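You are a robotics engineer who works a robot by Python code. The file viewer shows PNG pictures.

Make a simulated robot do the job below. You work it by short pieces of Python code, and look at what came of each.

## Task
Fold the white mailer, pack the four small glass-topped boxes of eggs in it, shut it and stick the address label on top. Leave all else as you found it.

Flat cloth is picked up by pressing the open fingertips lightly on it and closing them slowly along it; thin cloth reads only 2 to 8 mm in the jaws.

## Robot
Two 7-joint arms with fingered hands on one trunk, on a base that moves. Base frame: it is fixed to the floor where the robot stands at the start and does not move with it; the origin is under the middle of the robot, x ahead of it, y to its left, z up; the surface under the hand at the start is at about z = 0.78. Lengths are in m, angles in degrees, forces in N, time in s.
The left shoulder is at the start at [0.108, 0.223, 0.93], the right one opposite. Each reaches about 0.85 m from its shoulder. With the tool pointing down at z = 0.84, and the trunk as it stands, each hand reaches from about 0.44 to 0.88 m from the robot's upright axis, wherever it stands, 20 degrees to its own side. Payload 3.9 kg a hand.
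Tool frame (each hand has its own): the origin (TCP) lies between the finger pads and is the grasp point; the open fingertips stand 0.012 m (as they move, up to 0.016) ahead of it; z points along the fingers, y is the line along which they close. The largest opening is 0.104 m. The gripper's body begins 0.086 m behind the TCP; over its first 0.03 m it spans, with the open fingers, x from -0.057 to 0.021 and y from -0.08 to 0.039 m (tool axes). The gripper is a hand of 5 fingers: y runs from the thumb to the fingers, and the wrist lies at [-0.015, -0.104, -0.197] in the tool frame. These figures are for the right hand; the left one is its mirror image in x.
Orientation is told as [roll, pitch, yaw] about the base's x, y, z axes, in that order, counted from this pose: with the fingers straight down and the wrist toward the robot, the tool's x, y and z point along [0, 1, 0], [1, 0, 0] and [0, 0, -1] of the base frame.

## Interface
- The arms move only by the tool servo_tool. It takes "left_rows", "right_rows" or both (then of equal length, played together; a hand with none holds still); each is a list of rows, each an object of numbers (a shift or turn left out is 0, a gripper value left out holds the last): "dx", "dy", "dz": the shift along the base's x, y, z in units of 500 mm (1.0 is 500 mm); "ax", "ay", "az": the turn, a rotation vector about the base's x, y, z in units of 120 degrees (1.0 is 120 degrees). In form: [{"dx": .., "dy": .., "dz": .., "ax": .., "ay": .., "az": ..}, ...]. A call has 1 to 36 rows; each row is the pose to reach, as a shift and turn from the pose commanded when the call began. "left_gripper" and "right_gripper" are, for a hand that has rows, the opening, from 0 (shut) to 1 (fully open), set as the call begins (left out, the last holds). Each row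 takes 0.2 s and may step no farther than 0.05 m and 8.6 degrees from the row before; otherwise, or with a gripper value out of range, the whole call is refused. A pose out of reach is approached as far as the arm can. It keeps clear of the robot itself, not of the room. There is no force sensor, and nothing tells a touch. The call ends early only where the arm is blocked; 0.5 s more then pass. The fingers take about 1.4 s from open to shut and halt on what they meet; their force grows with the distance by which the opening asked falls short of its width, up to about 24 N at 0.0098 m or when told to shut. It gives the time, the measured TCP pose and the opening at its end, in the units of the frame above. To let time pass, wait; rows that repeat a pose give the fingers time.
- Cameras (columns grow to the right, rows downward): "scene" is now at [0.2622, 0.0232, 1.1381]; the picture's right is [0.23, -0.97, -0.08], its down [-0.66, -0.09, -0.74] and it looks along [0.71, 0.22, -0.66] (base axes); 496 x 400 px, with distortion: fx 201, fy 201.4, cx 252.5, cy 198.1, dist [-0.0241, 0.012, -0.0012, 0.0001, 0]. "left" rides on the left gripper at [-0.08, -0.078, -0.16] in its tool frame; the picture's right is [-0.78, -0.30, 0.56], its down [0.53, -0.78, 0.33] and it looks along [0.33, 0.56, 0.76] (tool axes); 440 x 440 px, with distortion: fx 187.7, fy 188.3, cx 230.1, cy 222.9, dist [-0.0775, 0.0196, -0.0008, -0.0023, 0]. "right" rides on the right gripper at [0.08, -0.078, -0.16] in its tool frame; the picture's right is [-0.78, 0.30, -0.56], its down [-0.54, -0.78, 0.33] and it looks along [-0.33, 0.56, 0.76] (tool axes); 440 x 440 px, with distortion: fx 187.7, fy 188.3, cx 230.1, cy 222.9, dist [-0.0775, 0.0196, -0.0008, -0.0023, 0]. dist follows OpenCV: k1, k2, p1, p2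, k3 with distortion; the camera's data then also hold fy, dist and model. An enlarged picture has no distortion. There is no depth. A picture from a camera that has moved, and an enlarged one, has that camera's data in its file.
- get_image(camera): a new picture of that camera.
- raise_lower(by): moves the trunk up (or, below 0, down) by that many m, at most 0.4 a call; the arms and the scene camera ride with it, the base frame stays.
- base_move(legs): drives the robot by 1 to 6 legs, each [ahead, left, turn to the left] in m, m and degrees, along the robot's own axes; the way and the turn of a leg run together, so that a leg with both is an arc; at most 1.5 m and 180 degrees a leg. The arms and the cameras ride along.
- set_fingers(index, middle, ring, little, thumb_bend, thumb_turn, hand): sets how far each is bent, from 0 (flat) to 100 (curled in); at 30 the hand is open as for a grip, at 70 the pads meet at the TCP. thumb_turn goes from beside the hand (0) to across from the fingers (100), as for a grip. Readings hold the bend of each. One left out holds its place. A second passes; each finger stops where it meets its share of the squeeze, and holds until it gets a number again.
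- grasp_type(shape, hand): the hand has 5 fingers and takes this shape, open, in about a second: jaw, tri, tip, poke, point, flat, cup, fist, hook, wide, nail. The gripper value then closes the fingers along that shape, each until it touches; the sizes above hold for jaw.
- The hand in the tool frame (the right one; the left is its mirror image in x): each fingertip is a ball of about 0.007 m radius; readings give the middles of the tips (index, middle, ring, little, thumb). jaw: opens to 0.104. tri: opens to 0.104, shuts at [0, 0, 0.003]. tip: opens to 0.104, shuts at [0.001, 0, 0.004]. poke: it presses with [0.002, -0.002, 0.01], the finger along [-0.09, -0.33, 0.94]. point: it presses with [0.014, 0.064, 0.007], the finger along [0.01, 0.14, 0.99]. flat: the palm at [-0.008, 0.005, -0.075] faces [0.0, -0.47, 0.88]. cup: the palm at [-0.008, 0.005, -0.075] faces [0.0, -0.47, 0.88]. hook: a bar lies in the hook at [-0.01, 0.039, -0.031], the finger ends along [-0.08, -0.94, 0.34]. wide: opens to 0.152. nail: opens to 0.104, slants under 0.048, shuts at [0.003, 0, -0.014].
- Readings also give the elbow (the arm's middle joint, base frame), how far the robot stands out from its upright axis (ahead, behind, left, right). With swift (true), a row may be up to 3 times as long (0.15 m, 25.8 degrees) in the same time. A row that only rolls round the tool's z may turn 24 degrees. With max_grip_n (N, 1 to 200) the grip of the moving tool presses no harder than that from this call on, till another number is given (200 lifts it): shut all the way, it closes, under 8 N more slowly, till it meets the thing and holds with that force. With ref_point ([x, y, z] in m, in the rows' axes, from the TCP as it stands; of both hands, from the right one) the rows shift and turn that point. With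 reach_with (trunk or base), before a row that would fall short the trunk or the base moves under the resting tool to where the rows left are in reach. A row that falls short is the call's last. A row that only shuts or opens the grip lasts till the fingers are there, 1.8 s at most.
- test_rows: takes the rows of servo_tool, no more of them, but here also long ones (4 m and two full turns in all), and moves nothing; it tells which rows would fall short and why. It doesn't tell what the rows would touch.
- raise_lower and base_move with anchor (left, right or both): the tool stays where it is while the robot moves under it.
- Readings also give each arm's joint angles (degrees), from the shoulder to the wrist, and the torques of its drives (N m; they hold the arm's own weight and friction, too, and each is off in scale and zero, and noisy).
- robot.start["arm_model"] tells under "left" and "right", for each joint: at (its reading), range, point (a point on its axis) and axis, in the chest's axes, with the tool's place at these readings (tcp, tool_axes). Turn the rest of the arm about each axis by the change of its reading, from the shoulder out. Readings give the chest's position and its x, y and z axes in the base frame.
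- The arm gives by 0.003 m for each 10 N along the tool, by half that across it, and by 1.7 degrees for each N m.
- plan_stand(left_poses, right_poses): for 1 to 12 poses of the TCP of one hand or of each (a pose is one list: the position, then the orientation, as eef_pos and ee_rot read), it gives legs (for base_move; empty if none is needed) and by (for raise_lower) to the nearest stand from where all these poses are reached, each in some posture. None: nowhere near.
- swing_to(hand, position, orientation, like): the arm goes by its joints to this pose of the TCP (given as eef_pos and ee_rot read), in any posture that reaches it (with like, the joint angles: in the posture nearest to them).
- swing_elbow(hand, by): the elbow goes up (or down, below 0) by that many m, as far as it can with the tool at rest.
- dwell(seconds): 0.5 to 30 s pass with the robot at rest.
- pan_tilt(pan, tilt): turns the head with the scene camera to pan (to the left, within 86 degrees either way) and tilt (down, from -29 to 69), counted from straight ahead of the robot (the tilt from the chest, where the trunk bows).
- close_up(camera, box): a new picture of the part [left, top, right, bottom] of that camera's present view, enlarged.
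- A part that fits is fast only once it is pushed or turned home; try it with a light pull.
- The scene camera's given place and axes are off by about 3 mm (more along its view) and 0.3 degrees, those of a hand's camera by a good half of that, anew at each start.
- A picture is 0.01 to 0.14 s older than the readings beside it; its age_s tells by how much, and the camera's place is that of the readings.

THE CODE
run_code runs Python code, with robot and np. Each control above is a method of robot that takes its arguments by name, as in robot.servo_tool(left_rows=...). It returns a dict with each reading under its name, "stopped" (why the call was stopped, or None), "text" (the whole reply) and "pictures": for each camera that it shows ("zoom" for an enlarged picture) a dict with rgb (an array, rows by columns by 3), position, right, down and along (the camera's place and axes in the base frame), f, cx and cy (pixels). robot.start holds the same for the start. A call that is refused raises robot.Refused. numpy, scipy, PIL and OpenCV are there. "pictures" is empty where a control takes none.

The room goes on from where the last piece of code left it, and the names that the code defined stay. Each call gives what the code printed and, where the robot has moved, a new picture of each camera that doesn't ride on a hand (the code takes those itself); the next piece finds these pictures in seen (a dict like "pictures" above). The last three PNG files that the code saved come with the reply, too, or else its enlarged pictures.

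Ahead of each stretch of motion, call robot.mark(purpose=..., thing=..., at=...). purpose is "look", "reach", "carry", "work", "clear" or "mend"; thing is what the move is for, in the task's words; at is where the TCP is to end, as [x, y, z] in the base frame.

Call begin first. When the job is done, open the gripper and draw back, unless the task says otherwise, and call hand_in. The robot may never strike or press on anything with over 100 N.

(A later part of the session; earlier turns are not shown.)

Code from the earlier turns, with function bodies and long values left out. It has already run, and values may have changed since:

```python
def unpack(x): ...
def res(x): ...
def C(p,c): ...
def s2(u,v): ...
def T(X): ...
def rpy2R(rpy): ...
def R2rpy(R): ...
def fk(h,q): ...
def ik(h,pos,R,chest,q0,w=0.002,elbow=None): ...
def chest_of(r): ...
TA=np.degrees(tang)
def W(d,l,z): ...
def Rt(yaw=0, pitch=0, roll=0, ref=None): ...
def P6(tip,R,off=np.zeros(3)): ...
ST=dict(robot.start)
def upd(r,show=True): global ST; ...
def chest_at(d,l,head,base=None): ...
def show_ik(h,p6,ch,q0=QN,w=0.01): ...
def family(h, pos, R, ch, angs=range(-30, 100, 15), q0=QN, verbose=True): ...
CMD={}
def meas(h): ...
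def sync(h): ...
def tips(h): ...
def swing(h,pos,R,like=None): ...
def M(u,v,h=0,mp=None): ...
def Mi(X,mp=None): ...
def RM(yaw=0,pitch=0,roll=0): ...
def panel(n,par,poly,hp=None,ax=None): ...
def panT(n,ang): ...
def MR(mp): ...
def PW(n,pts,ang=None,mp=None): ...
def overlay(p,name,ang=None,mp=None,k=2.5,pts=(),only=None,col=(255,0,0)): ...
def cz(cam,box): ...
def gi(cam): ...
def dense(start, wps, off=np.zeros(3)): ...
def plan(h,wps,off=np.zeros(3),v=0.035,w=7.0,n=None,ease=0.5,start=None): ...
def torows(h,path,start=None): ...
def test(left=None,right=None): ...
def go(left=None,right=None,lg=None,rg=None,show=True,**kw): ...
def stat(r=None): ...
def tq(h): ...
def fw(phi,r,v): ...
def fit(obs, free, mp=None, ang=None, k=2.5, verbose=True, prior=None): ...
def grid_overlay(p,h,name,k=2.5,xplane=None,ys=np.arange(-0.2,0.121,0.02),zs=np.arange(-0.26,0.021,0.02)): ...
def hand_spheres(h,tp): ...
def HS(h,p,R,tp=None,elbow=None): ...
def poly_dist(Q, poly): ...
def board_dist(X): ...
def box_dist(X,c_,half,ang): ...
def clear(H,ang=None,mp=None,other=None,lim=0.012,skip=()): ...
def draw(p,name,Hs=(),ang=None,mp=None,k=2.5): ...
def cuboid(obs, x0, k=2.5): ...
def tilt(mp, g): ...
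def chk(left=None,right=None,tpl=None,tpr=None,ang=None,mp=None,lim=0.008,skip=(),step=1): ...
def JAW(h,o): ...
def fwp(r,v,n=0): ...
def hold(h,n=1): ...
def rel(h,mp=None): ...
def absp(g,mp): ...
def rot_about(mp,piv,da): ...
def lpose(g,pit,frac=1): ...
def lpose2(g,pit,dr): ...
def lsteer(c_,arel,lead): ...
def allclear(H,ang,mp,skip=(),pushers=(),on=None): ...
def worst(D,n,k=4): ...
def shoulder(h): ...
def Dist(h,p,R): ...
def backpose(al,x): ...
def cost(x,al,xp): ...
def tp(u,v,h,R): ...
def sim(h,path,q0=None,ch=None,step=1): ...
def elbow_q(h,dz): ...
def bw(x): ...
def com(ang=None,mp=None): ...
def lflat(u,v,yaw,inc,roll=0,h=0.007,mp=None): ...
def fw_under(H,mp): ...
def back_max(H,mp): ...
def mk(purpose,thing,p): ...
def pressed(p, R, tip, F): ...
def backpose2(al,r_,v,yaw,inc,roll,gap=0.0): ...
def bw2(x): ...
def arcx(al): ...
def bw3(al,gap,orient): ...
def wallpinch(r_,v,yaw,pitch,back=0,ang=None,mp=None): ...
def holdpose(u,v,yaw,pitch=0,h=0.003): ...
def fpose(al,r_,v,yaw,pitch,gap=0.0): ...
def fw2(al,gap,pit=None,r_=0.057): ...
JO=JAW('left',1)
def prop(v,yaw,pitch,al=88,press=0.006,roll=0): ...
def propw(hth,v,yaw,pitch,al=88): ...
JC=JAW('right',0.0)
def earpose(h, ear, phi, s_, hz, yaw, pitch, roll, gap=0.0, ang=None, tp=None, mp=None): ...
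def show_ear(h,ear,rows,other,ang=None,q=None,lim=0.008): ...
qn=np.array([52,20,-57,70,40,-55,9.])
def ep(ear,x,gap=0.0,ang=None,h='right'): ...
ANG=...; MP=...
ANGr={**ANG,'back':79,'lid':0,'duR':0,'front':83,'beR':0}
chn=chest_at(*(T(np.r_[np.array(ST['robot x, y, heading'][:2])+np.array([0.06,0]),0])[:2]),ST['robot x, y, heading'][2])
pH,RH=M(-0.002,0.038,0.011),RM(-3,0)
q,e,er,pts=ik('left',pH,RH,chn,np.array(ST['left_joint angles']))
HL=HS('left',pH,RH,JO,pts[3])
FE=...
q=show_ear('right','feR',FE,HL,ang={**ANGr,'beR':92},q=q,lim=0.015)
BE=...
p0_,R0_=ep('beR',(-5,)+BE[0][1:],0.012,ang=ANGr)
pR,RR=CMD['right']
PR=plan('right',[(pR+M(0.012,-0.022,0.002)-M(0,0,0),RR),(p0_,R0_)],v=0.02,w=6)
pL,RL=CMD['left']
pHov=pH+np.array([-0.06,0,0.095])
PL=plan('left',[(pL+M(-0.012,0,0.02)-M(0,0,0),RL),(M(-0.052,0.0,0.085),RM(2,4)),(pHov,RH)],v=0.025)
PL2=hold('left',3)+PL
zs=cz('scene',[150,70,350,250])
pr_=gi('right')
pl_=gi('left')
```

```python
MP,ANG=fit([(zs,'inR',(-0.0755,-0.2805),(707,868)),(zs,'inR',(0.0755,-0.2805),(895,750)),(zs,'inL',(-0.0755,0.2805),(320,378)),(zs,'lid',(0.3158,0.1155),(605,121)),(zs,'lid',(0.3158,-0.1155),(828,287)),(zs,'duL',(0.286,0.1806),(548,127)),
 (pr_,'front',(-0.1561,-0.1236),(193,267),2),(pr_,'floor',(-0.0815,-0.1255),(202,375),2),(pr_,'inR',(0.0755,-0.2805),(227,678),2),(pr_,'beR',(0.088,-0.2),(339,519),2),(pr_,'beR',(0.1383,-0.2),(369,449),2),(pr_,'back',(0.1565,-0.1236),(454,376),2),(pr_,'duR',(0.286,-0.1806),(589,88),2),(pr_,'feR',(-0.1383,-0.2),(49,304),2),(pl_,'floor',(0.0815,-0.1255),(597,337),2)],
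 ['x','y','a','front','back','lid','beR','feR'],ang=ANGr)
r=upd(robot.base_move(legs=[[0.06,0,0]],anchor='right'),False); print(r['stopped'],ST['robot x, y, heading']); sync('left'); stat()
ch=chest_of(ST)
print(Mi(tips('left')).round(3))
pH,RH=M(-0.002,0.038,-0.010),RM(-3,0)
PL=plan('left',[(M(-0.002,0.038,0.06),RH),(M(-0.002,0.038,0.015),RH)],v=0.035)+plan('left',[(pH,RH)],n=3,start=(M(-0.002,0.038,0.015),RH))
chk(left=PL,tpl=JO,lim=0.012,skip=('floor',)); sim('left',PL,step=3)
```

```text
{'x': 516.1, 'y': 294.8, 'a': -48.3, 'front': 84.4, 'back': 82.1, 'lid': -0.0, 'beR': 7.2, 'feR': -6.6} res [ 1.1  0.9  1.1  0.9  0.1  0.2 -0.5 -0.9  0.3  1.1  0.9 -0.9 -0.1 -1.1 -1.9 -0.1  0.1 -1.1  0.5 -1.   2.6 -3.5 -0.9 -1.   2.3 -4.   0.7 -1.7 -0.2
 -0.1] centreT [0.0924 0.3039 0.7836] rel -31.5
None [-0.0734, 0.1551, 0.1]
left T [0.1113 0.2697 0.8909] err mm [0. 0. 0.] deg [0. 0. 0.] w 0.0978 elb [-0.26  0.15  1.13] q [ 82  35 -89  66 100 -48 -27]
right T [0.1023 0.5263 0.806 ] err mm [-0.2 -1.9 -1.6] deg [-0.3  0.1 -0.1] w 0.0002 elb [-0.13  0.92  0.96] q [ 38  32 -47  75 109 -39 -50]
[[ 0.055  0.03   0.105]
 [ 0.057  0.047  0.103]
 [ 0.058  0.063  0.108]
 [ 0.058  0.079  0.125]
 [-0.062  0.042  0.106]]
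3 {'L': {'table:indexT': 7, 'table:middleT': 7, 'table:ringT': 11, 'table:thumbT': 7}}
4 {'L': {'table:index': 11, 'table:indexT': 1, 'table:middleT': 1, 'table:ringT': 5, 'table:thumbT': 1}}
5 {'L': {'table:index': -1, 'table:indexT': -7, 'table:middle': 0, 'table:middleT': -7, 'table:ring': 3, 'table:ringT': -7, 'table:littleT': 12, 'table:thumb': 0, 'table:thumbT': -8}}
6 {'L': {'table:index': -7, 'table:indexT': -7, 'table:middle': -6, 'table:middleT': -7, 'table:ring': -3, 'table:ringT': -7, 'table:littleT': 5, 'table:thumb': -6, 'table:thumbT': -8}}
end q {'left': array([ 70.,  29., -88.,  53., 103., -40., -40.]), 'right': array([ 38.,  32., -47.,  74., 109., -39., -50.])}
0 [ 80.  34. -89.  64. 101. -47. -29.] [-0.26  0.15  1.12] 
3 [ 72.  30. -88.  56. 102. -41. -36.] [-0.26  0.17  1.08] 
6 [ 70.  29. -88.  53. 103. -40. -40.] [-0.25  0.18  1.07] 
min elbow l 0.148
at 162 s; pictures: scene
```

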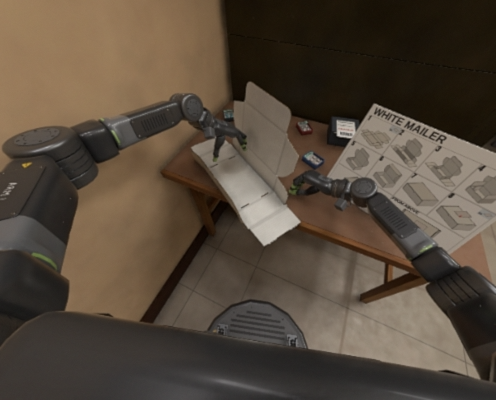

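```python
pH=M(-0.006,0.038,-0.010)
PL=plan('left',[(M(-0.003,0.038,0.06),RH),(M(-0.003,0.038,0.015),RH)],v=0.035)+plan('left',[(pH,RH)],n=3,start=(M(-0.003,0.038,0.015),RH))
mk('reach','white mailer (hold its floor)',pH)
tq0=tq('left'); r=go(left=PL); print(tq0,tq('left'),ST['left_fingertips'],Mi(tips('left')).round(3))
BE[0]=(7,)+BE[0][1:]
SW=[ep('beR',x,g_) for x,g_ in zip(BE,(0,-0.001,-0.001,-0.001,-0.002,-0.003,-0.006))]
PR=plan('right',SW[:3],v=0.016,w=5)
mk('work','white mailer (right back ear)',SW[-1][0])
r=go(right=PR)
zs=cz('scene',[160,100,320,260]); pr_=gi('right'); pl_=gi('left')
an={**ANG,'beR':50}
overlay(zs,'/tmp/a_s.png',an,k=2.5); overlay(pr_,'/tmp/a_r.png',an,k=2); overlay(pl_,'/tmp/a_l.png',an,k=2)
```

```text
left T [0.1117 0.2714 0.7902] err mm [ 3.4 -4.2 16.6] deg [-1.1 -1.7  0. ] w 0.0959 elb [-0.26  0.17  1.08] q [ 70  30 -87  56 102 -40 -39]
right T [0.1003 0.5258 0.8087] err mm [-1.9 -0.9  1.1] deg [-0.1  0.1 -0.1] w 0.0002 elb [-0.13  0.92  0.96] q [ 38  32 -47  74 109 -39 -50]
t 164.0 
[17.57 -0.37  6.85  0.06  0.37  0.6  -0.03] [ 1.86  1.64 -4.85 -1.25 -1.45 -1.54 -0.23] [[-0.0061, 0.0574, 0.0025], [0.0102, 0.0581, 0.0034], [0.0273, 0.0588, -0.0004], [0.0429, 0.0572, -0.0182], [-0.0004, -0.0606, 0.0005]] [[ 0.056  0.029  0.006]
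 [ 0.058  0.045  0.005]
 [ 0.059  0.062  0.009]
 [ 0.058  0.077  0.027]
 [-0.061  0.041  0.004]]
left T [0.111  0.2693 0.7927] err mm [ 3.3 -2.  19.1] deg [-0.9 -1.6 -0.2] w 0.0959 elb [-0.26  0.16  1.08] q [ 70  30 -86  56 103 -40 -40]
right T [0.0485 0.4875 0.8054] err mm [-0.2 -0.8 -1.2] deg [0.1 0.2 0.1] w 0.0002 elb [-0.16  0.93  0.94] q [ 31  33 -53  95  51 -21   2]
t 166.5
at 167 s; pictures: scene, a_s.png, a_r.png, a_l.png
```

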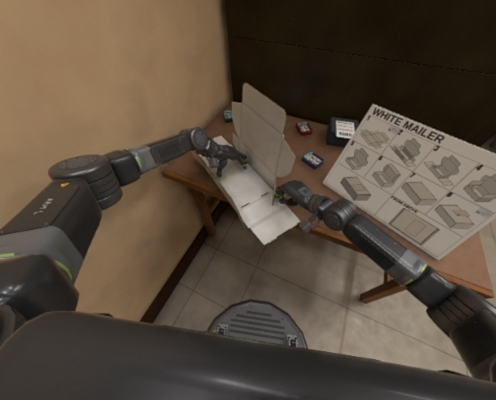

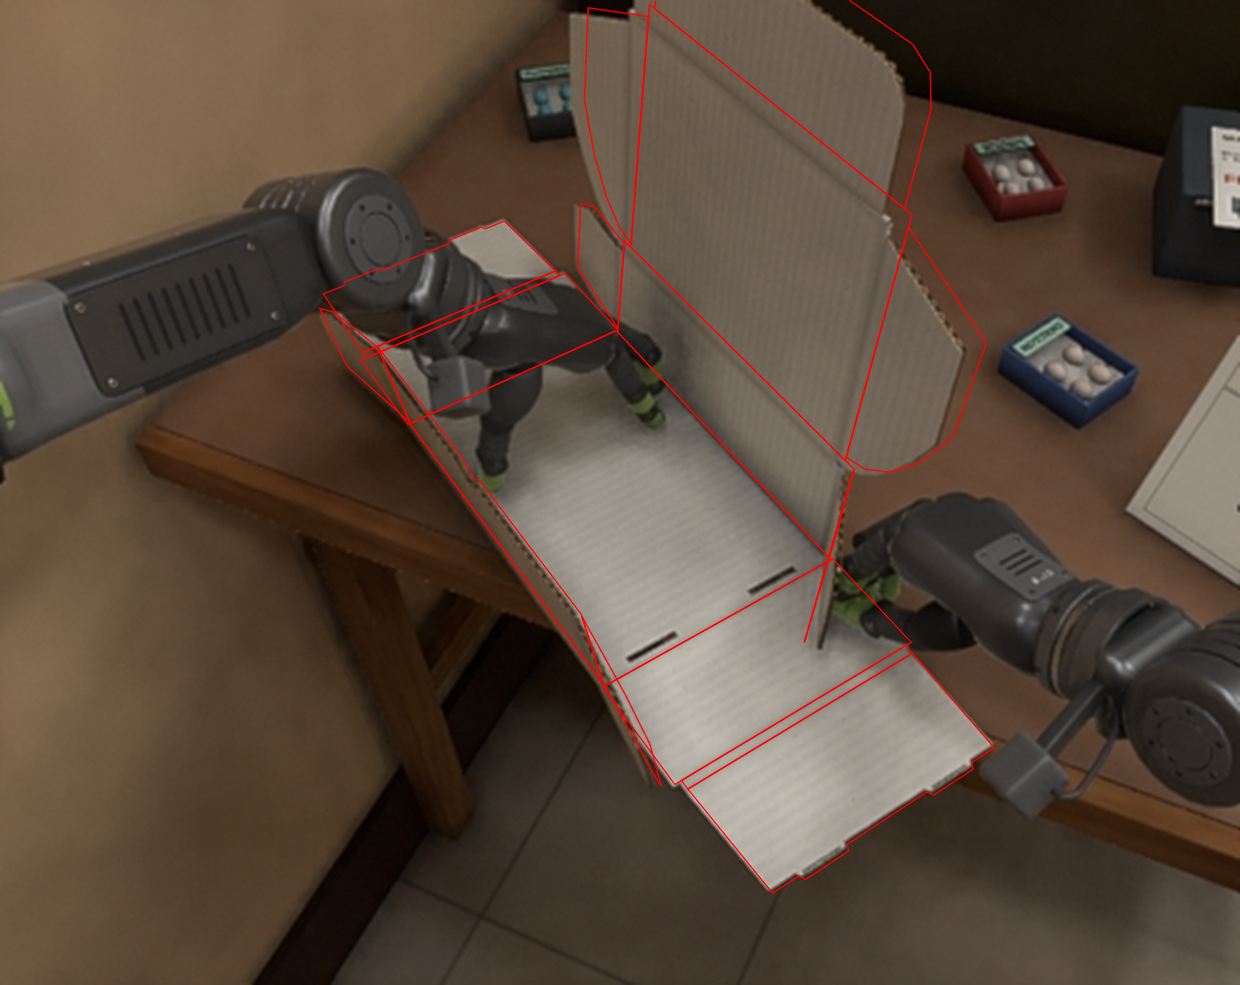

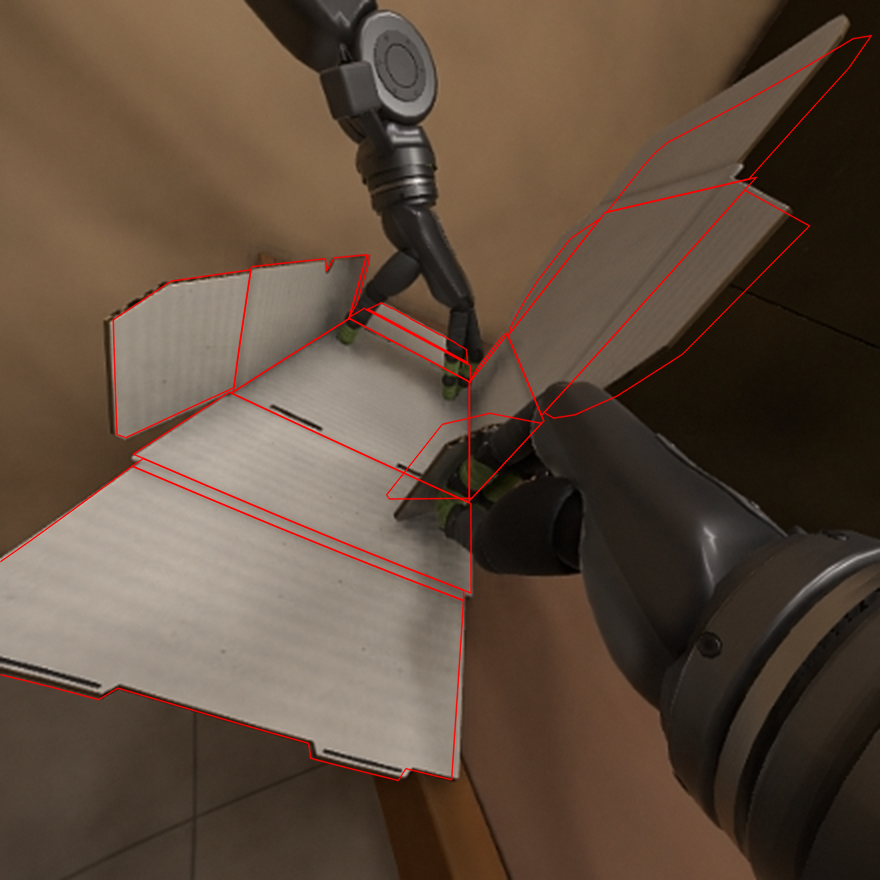

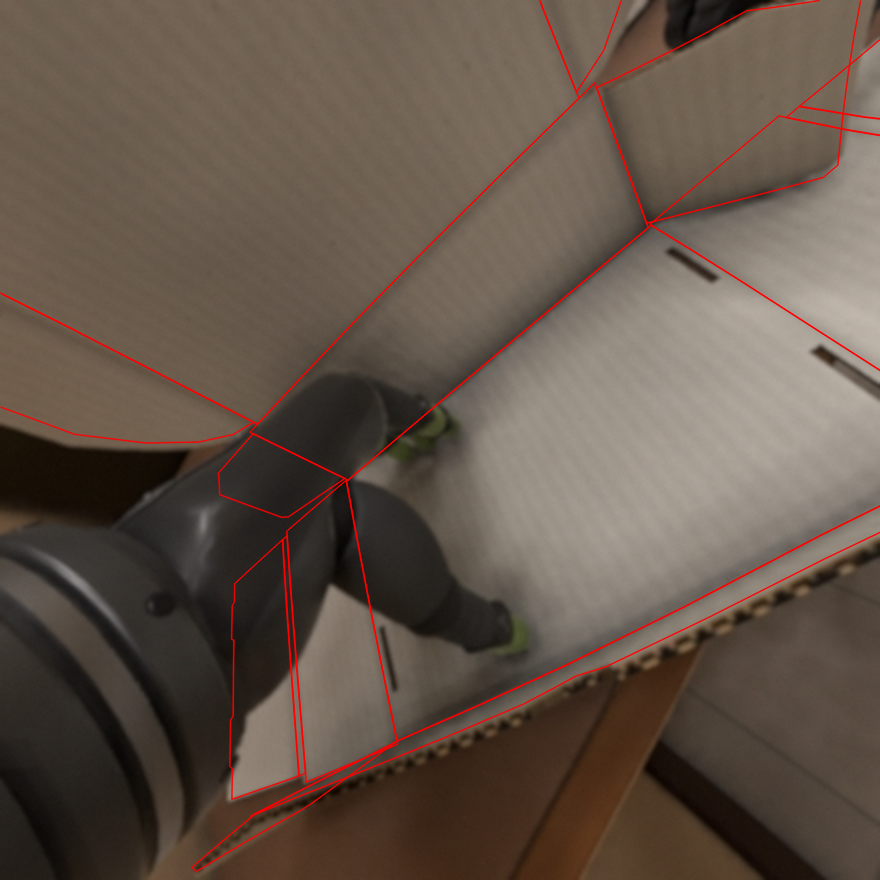

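```python
SW=[ep('beR',x,g_) for x,g_ in zip(BE[3:],(-0.003,-0.004,-0.005,-0.011))]
PR=plan('right',SW,v=0.016,w=5)
r=go(right=PR+[PR[-1]])
zs=cz('scene',[160,100,320,260]); pr_=gi('right'); pl_=gi('left')
an={**ANG,'beR':160}
overlay(zs,'/tmp/a_s.png',an,k=2.5); overlay(pr_,'/tmp/a_r.png',an,k=2); overlay(pl_,'/tmp/a_l.png',an,k=2)
```

```text
left T [0.1112 0.2692 0.7926] err mm [ 3.6 -2.  19. ] deg [-1.  -1.5 -0.2] w 0.0958 elb [-0.26  0.17  1.07] q [ 71  30 -87  56 103 -40 -39]
right T [0.0897 0.39   0.8021] err mm [ 1.8 -0.7 -1.5] deg [-0.2  0.1 -0.4] w 0.0002 elb [-0.23  0.73  0.89] q [ 26  -6 -43  80 -34 -52  36]
t 171.9
at 172 s; pictures: scene, a_s.png, a_r.png, a_l.png
```

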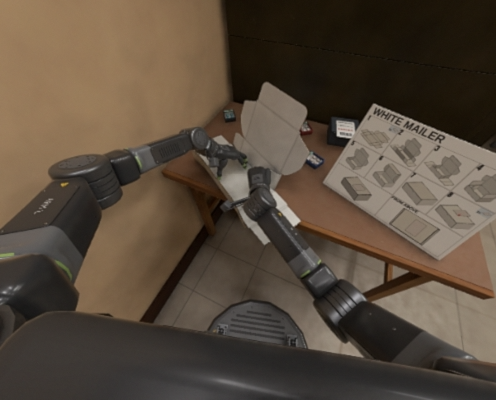

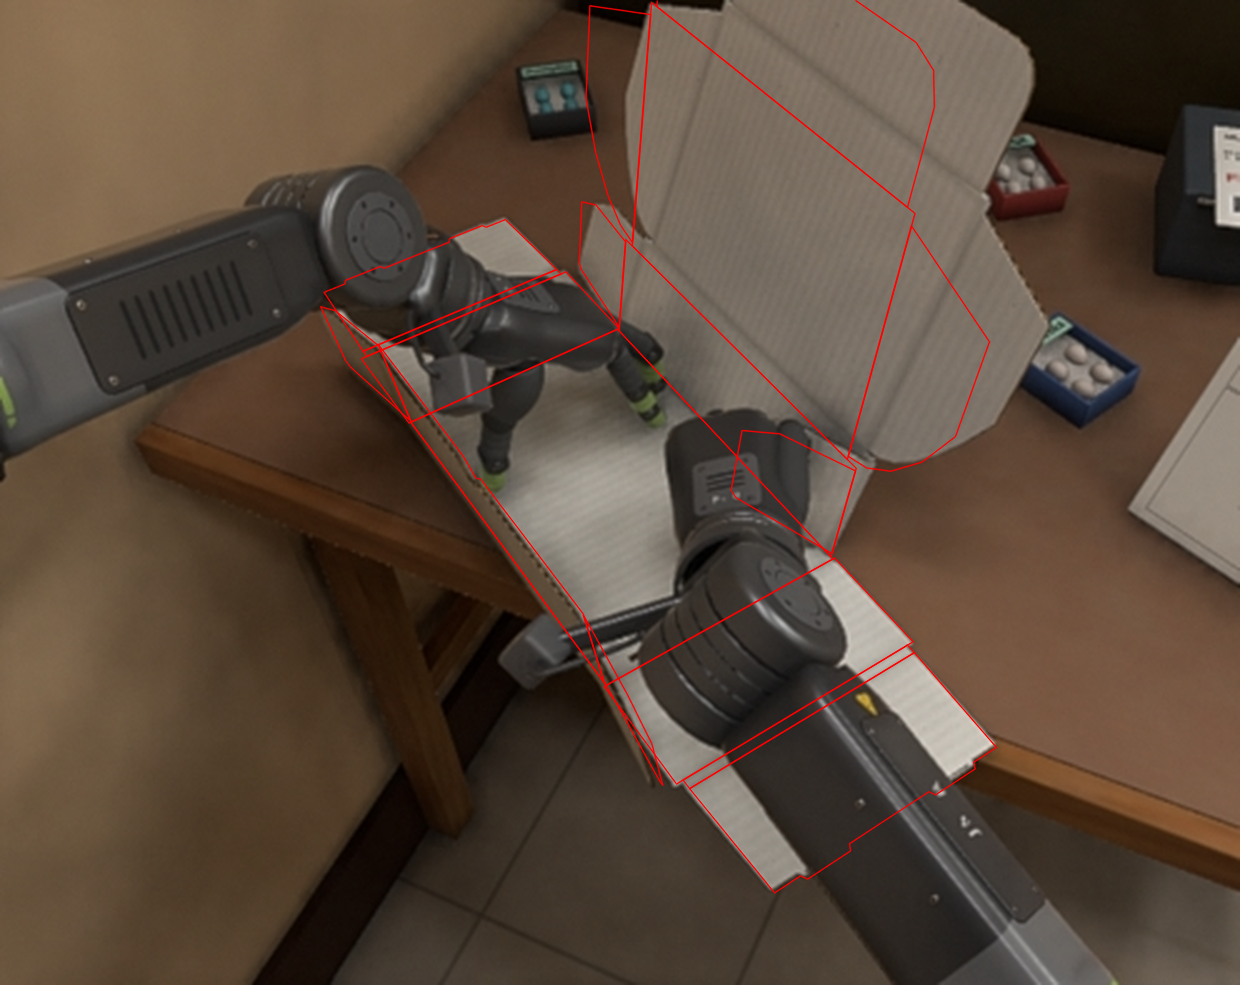

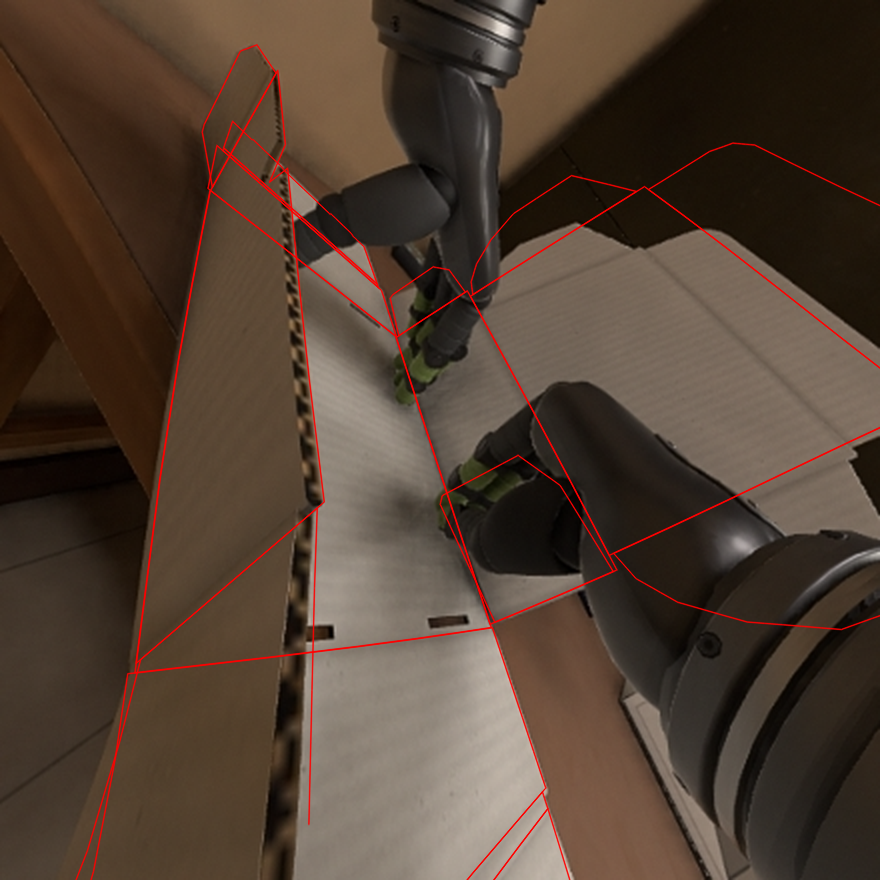

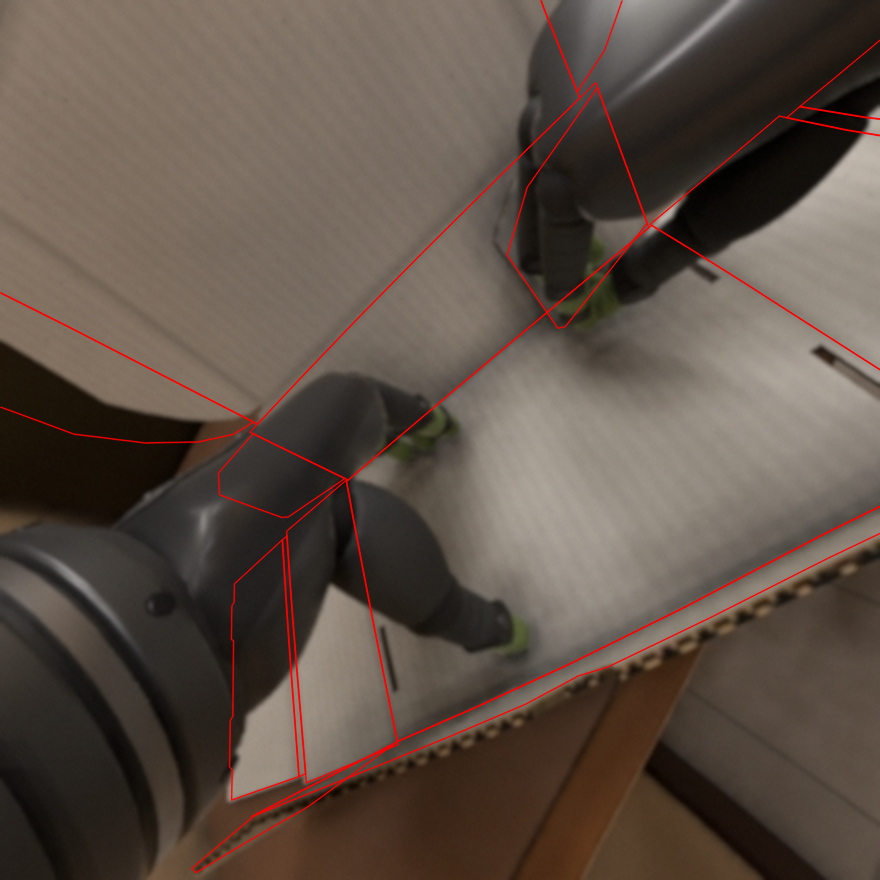

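```python
ANG['beR']=90
FE=[(-7,0.052,0.022,90,-24,-14),(20,0.046,0.022,89,-24,-11),(50,0.04,0.022,88,-25,-6),(80,0.038,0.022,88,-26,0),(110,0.042,0.022,89,-26,4),(135,0.05,0.022,91,-26,8),(160,0.056,0.022,94,-26,11)]
BK=[ep('beR',x,g_) for x,g_ in zip(BE[5:2:-1],(-0.003,-0.002,0.003))]
pf,Rf=ep('feR',FE[0],0.008); print(Mi(pf))
RET=plan('right',BK,v=0.016,w=5)
GO=plan('right',[(M(0.01,-0.205,0.026),RM(86,-27,-2)),(M(-0.05,-0.232,0.026),RM(88,-25,-8)),(M(-0.145,-0.228,0.024),Rf),(M(-0.16,-0.205,0.023),Rf),(pf,Rf)],v=0.035,start=RET[-1])
chk(right=GO,tpr=JC,lim=0.012,skip=('floor','outR','stR','inR')); q=sim('right',RET+GO,step=3)
FS=[ep('feR',x,g_) for x,g_ in zip(FE,(0,-0.002,-0.003,-0.003,-0.004,-0.005,-0.011))]
FP=plan('right',FS,v=0.016,w=5,start=GO[-1]); print(len(RET),len(GO),len(FP))
test(right=RET+GO+FP[::2]);
```

```text
[-0.151  -0.1677  0.022 ]
0 {'R': {'table:thumbT': 12}}
4 {'R': {'feR:index': 8, 'feR:middle': 10}}
5 {'R': {'feR:ring': 9}}
8 {'R': {'feR:little': 11, 'feR:littleT': 12}}
end q {'left': array([ 69.,  28., -87.,  51., 104., -41., -41.]), 'right': array([ 17.,   4., -66., 106., -26., -61.,  32.])}
0 [ 24.  -5. -43.  82. -32. -51.  35.] [-0.23  0.74  0.88] 
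3 [ 20.   7. -44.  95. -19. -44.  32.] [-0.24  0.81  0.87] 
6 [ 23.  23. -49. 100.   4. -32.  31.] [-0.2   0.89  0.9 ] 
9 [ 21.  29. -52. 111.   5. -40.  29.] [-0.21  0.92  0.91] 
12 [ 11.  18. -58. 119. -17. -56.  28.] [-0.27  0.88  0.87] 
15 [ 12.   4. -64. 109. -28. -60.  28.] [-0.29  0.8   0.86] 
16 [ 14.   2. -63. 106. -26. -59.  28.] [-0.28  0.79  0.86] 
min elbow l 0.738
8 9 14
every row is in reach
right fingertips at the last pose, as now bent (base frame): [[0.426, 0.288, 0.805], [0.433, 0.274, 0.801], [0.445, 0.262, 0.801], [0.456, 0.249, 0.811], [0.424, 0.279, 0.804]]
at 174 s; pictures: scene
```

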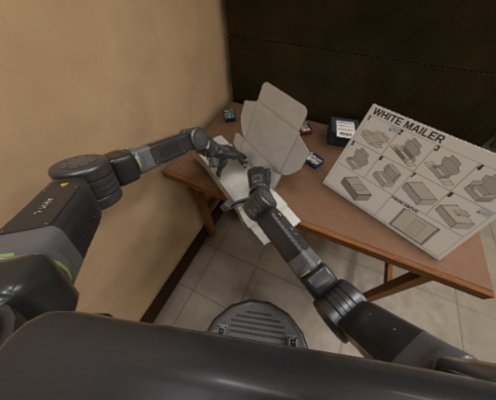

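```python
mk('reach','white mailer (right front ear)',pf)
r=go(right=RET+GO)
zs=cz('scene',[160,100,320,260]); pr_=gi('right'); pl_=gi('left')
an={**ANG,'back':72}
overlay(zs,'/tmp/a_s.png',an,k=2.5); overlay(pr_,'/tmp/a_r.png',an,k=2); overlay(pl_,'/tmp/a_l.png',an,k=2)
```

```text
left T [0.1096 0.2688 0.7924] err mm [ 2.2 -1.1 18.8] deg [-1.  -1.7 -0.3] w 0.0949 elb [-0.26  0.16  1.07] q [ 70  30 -86  55 103 -40 -40]
right T [-0.1237  0.3681  0.8018] err mm [ 0.2 -0.2 -3.8] deg [-0.3 -0.1 -0.3] w 0.0002 elb [-0.27  0.79  0.86] q [ 15   3 -65 106 -27 -60  30]
t 178.7
at 179 s; pictures: scene, a_s.png, a_r.png, a_l.png
```

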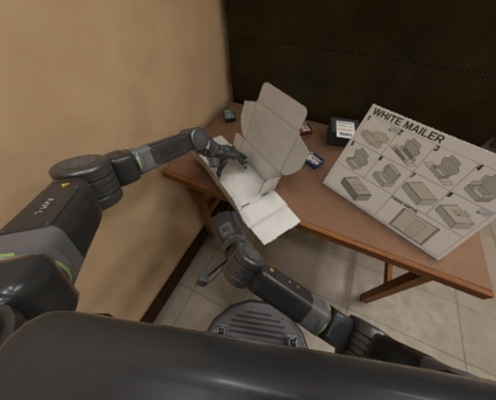

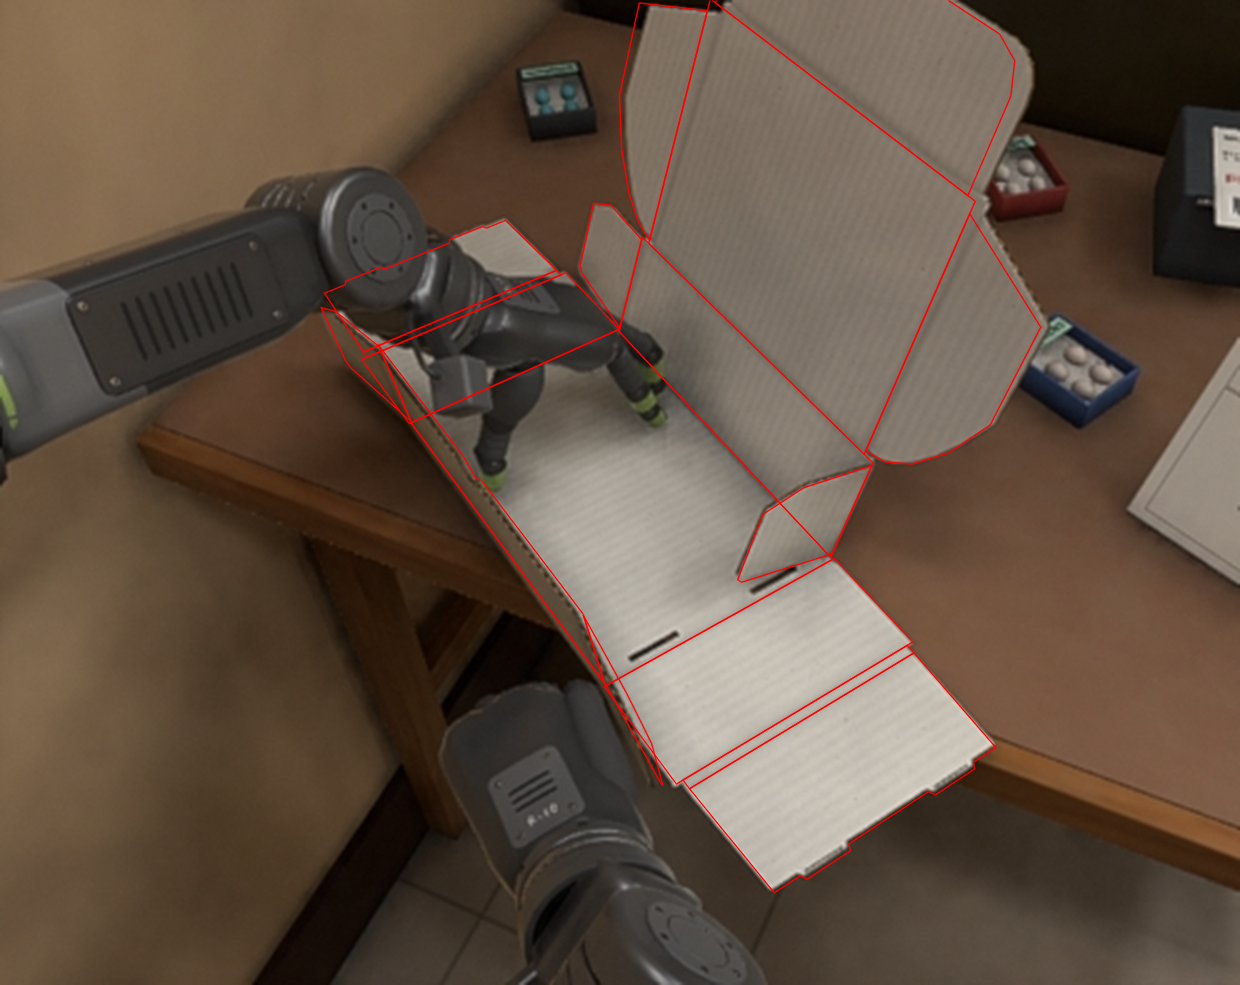

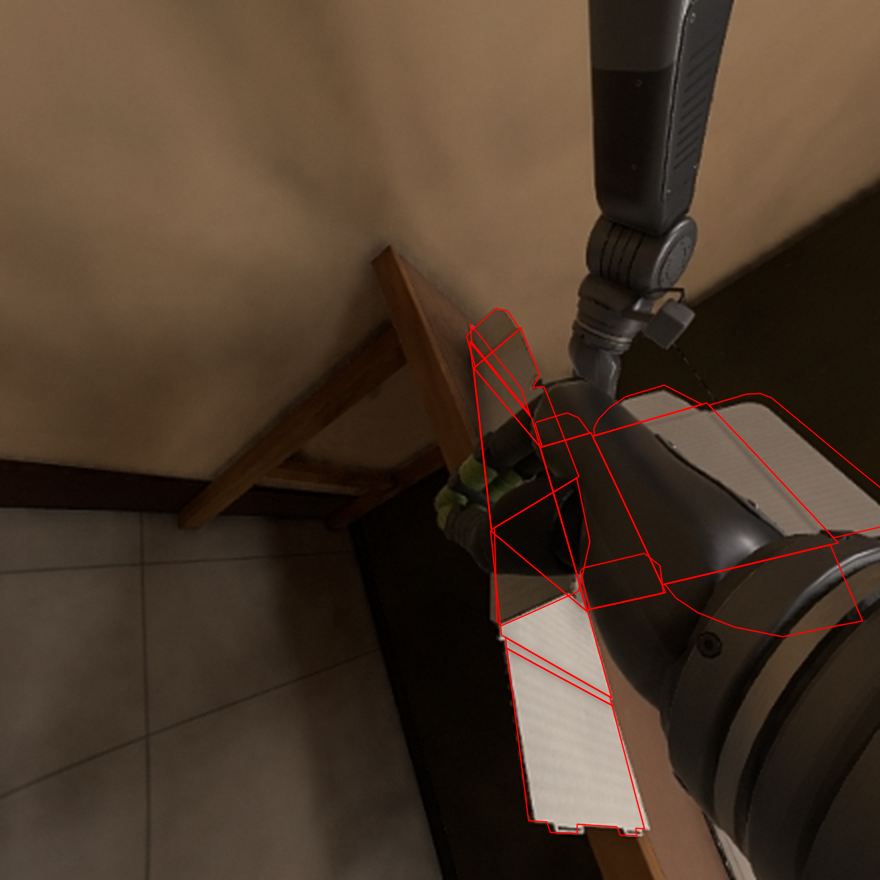

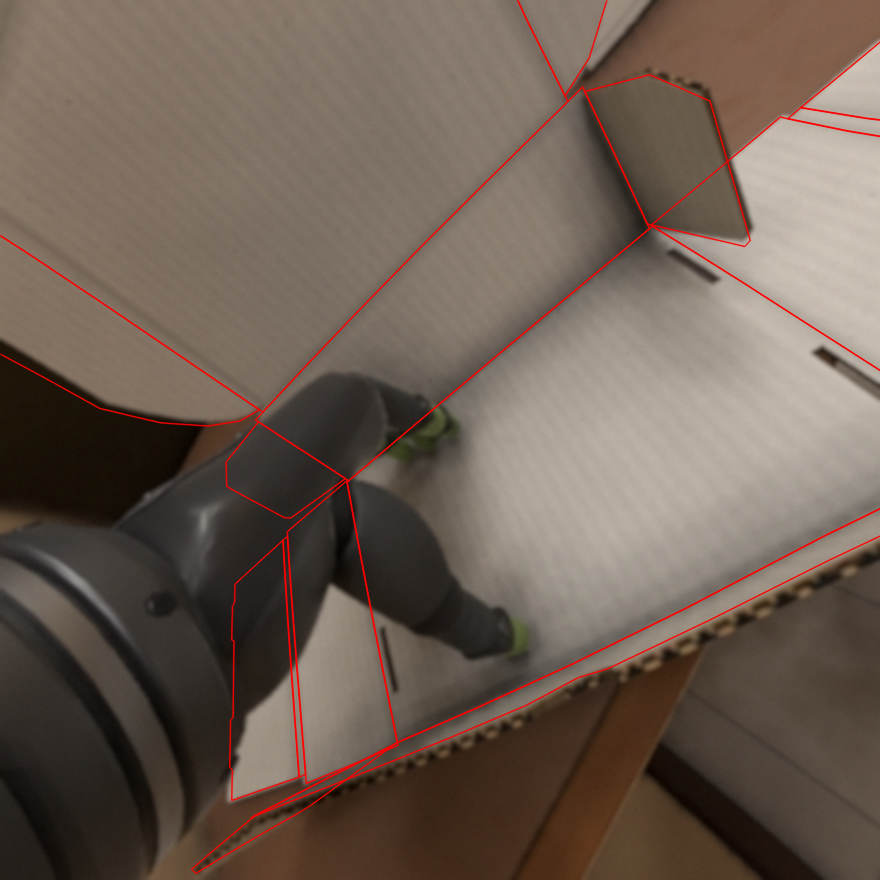

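```python
ANG['back']=71
FP=[(p+np.array([0,0,0.002]),R) for p,R in FP]
mk('work','white mailer (right front ear)',FP[-1][0])
r=go(right=FP+[FP[-1]])
zs=cz('scene',[160,100,320,260]); pr_=gi('right'); pl_=gi('left')
an={**ANG,'feR':160}
overlay(zs,'/tmp/a_s.png',an,k=2.5); overlay(pr_,'/tmp/a_r.png',an,k=2); overlay(pl_,'/tmp/a_l.png',an,k=2)
```

```text
left T [0.1176 0.2668 0.7936] err mm [10.4 -1.5 20. ] deg [-0.1 -1.6 -0.3] w 0.0931 elb [-0.25  0.17  1.07] q [ 71  29 -87  54 102 -41 -40]
right T [0.0073 0.3395 0.8079] err mm [ 0.1 -0.3  0.3] deg [ 0.  -0.8 -1.3] w 0.0002 elb [-0.13  0.81  0.94] q [ 42  13 -64  84  34 -28  18]
t 182.4
at 182 s; pictures: scene, a_s.png, a_r.png, a_l.png
```

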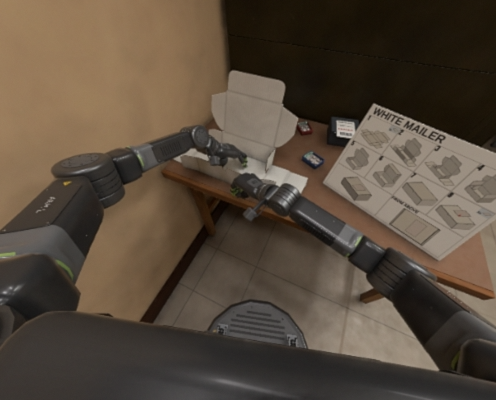

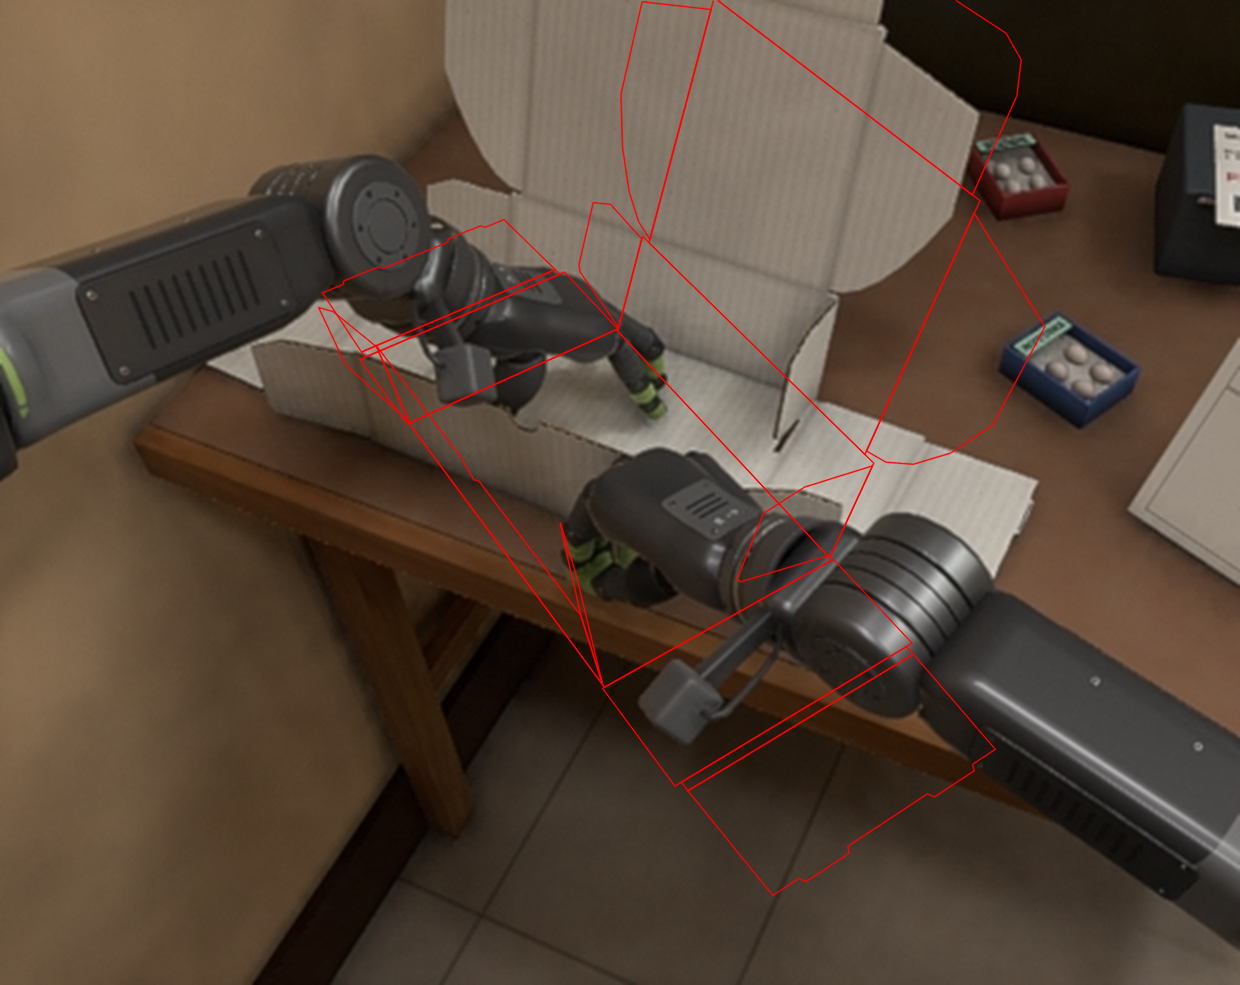

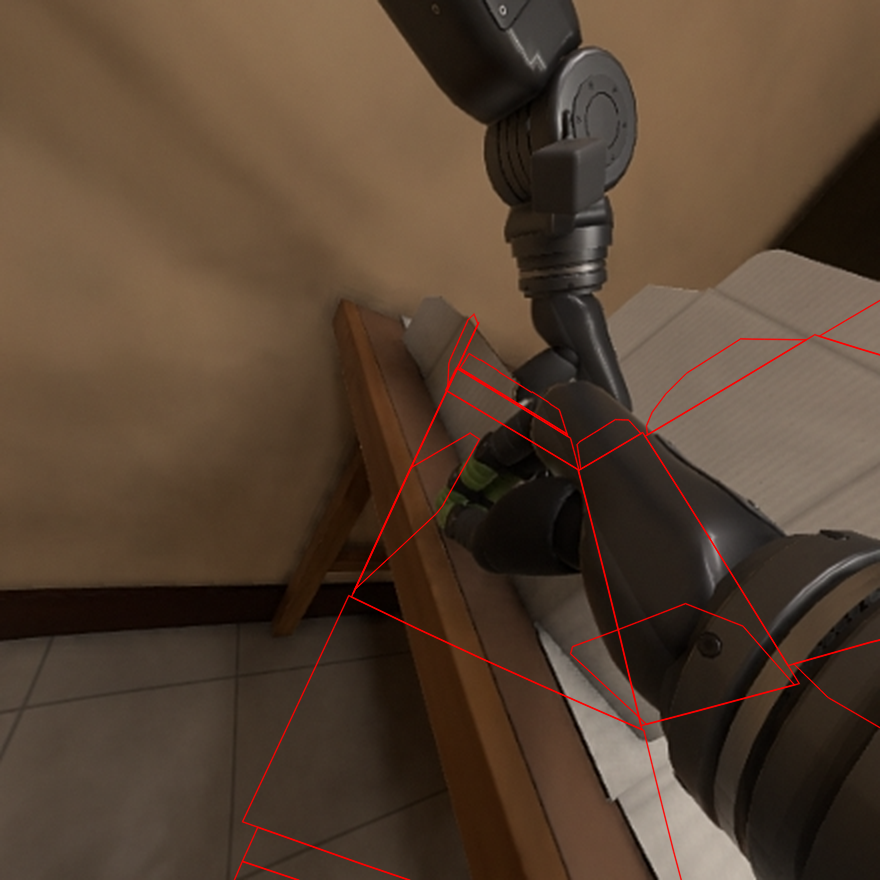

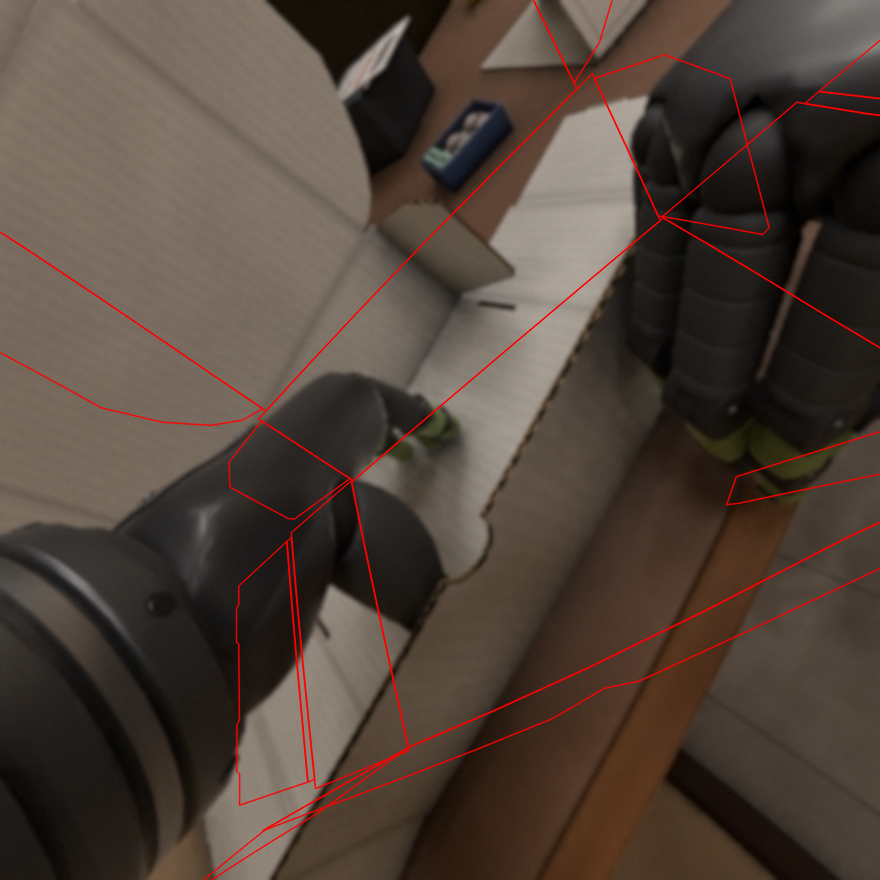

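```python
m0=dict(c=W(0.12,0.31,0.7836),a=TA+2,p=0,r=0)
MP,ANG=fit([(zs,'inR',(0.0755,-0.2805),(1037,481)),(zs,'inL',(-0.0755,0.2805),(207,365)),(zs,'lid',(0.3158,-0.1155),(886,29)),(zs,'duR',(0.286,-0.1806),(980,114)),(zs,'back',(0.1565,-0.1236),(838,294)),(zs,'floor',(0.0815,-0.1255),(819,400)),(zs,'feL',(-0.1383,0.2),(253,343)),(zs,'feL',(-0.088,0.2,-0.003),(272,412)),(zs,'beL',(0.1383,0.2),(428,186)),(zs,'feR',(-0.1383,-0.2),(840,505)),
 (zs,'beR',(0.088,-0.2),(776,437)),(zs,'front',(-0.1561,0.0107),(516,416)),(zs,'front',(-0.1561,-0.0107),(543,426)),(pl_,'floor',(0.0815,-0.1255),(460,293),2),(pl_,'beR',(0.088,-0.2),(514,271),2),(pl_,'front',(-0.1561,-0.0107),(485,517),2),(pl_,'front',(-0.1561,0.0107),(443,579),2),(pr_,'feR',(-0.088,-0.2,-0.003),(650,738),2)],
 ['x','y','a','front','back','beR','feR','feL','beL'],mp=m0,ang={**ANG,'front':92,'feR':0})
zs=cz('scene',[150,70,350,250])
overlay(zs,'/tmp/a_s.png',k=2.5); overlay(pr_,'/tmp/a_r.png',k=2); overlay(pl_,'/tmp/a_l.png',k=2)
print(clear(HS('right',*meas('right')),lim=0.01)); print(clear(HS('left',*meas('left')),lim=0.01)); print(Mi(tips('left')).round(3)); print(Mi(tips('right')).round(3))
```

```text
{'x': 574.1, 'y': 312.4, 'a': -18.9, 'front': 91.6, 'back': 72.2, 'beR': 90.2, 'feR': 31.9, 'feL': -6.2, 'beL': -7.4} res [ 1.1  1.5 -4.3 -1.2 -0.5  0.3  0.3 -0.2  1.1  1.6  0.7  0.8 -0.1  1.5 -0.2 -1.7 -0.1 -0.2  2.2 -1.1  0.2  1.  -2.7 -1.2 -1.  -0.5  0.2 -0.8 -1.1
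 -0.2 -1.6 -0.9  1.   0.8  1.1  0.6] centreT [0.1429 0.2704 0.7836] rel -2.1
{'front:palm': 6, 'front:ring': 5, 'front:little': -3, 'front:littleT': 9, 'feR:little': 5}
{'floor:indexT': 1, 'floor:middleT': 0, 'floor:ringT': 5, 'floor:thumbT': -1, 'front:thumb': 2, 'front:thumbT': 9, 'table:indexT': 5, 'table:middleT': 3, 'table:ringT': 8, 'table:thumbT': 3}
[[ 0.02  -0.034  0.008]
 [ 0.028 -0.022  0.007]
 [ 0.039 -0.006  0.012]
 [ 0.045  0.008  0.03 ]
 [-0.065  0.037  0.007]]
[[-0.134 -0.063  0.024]
 [-0.122 -0.074  0.021]
 [-0.107 -0.082  0.022]
 [-0.099 -0.092  0.03 ]
 [-0.132 -0.072  0.024]]
at 184 s; pictures: a_s.png, a_r.png, a_l.png
```

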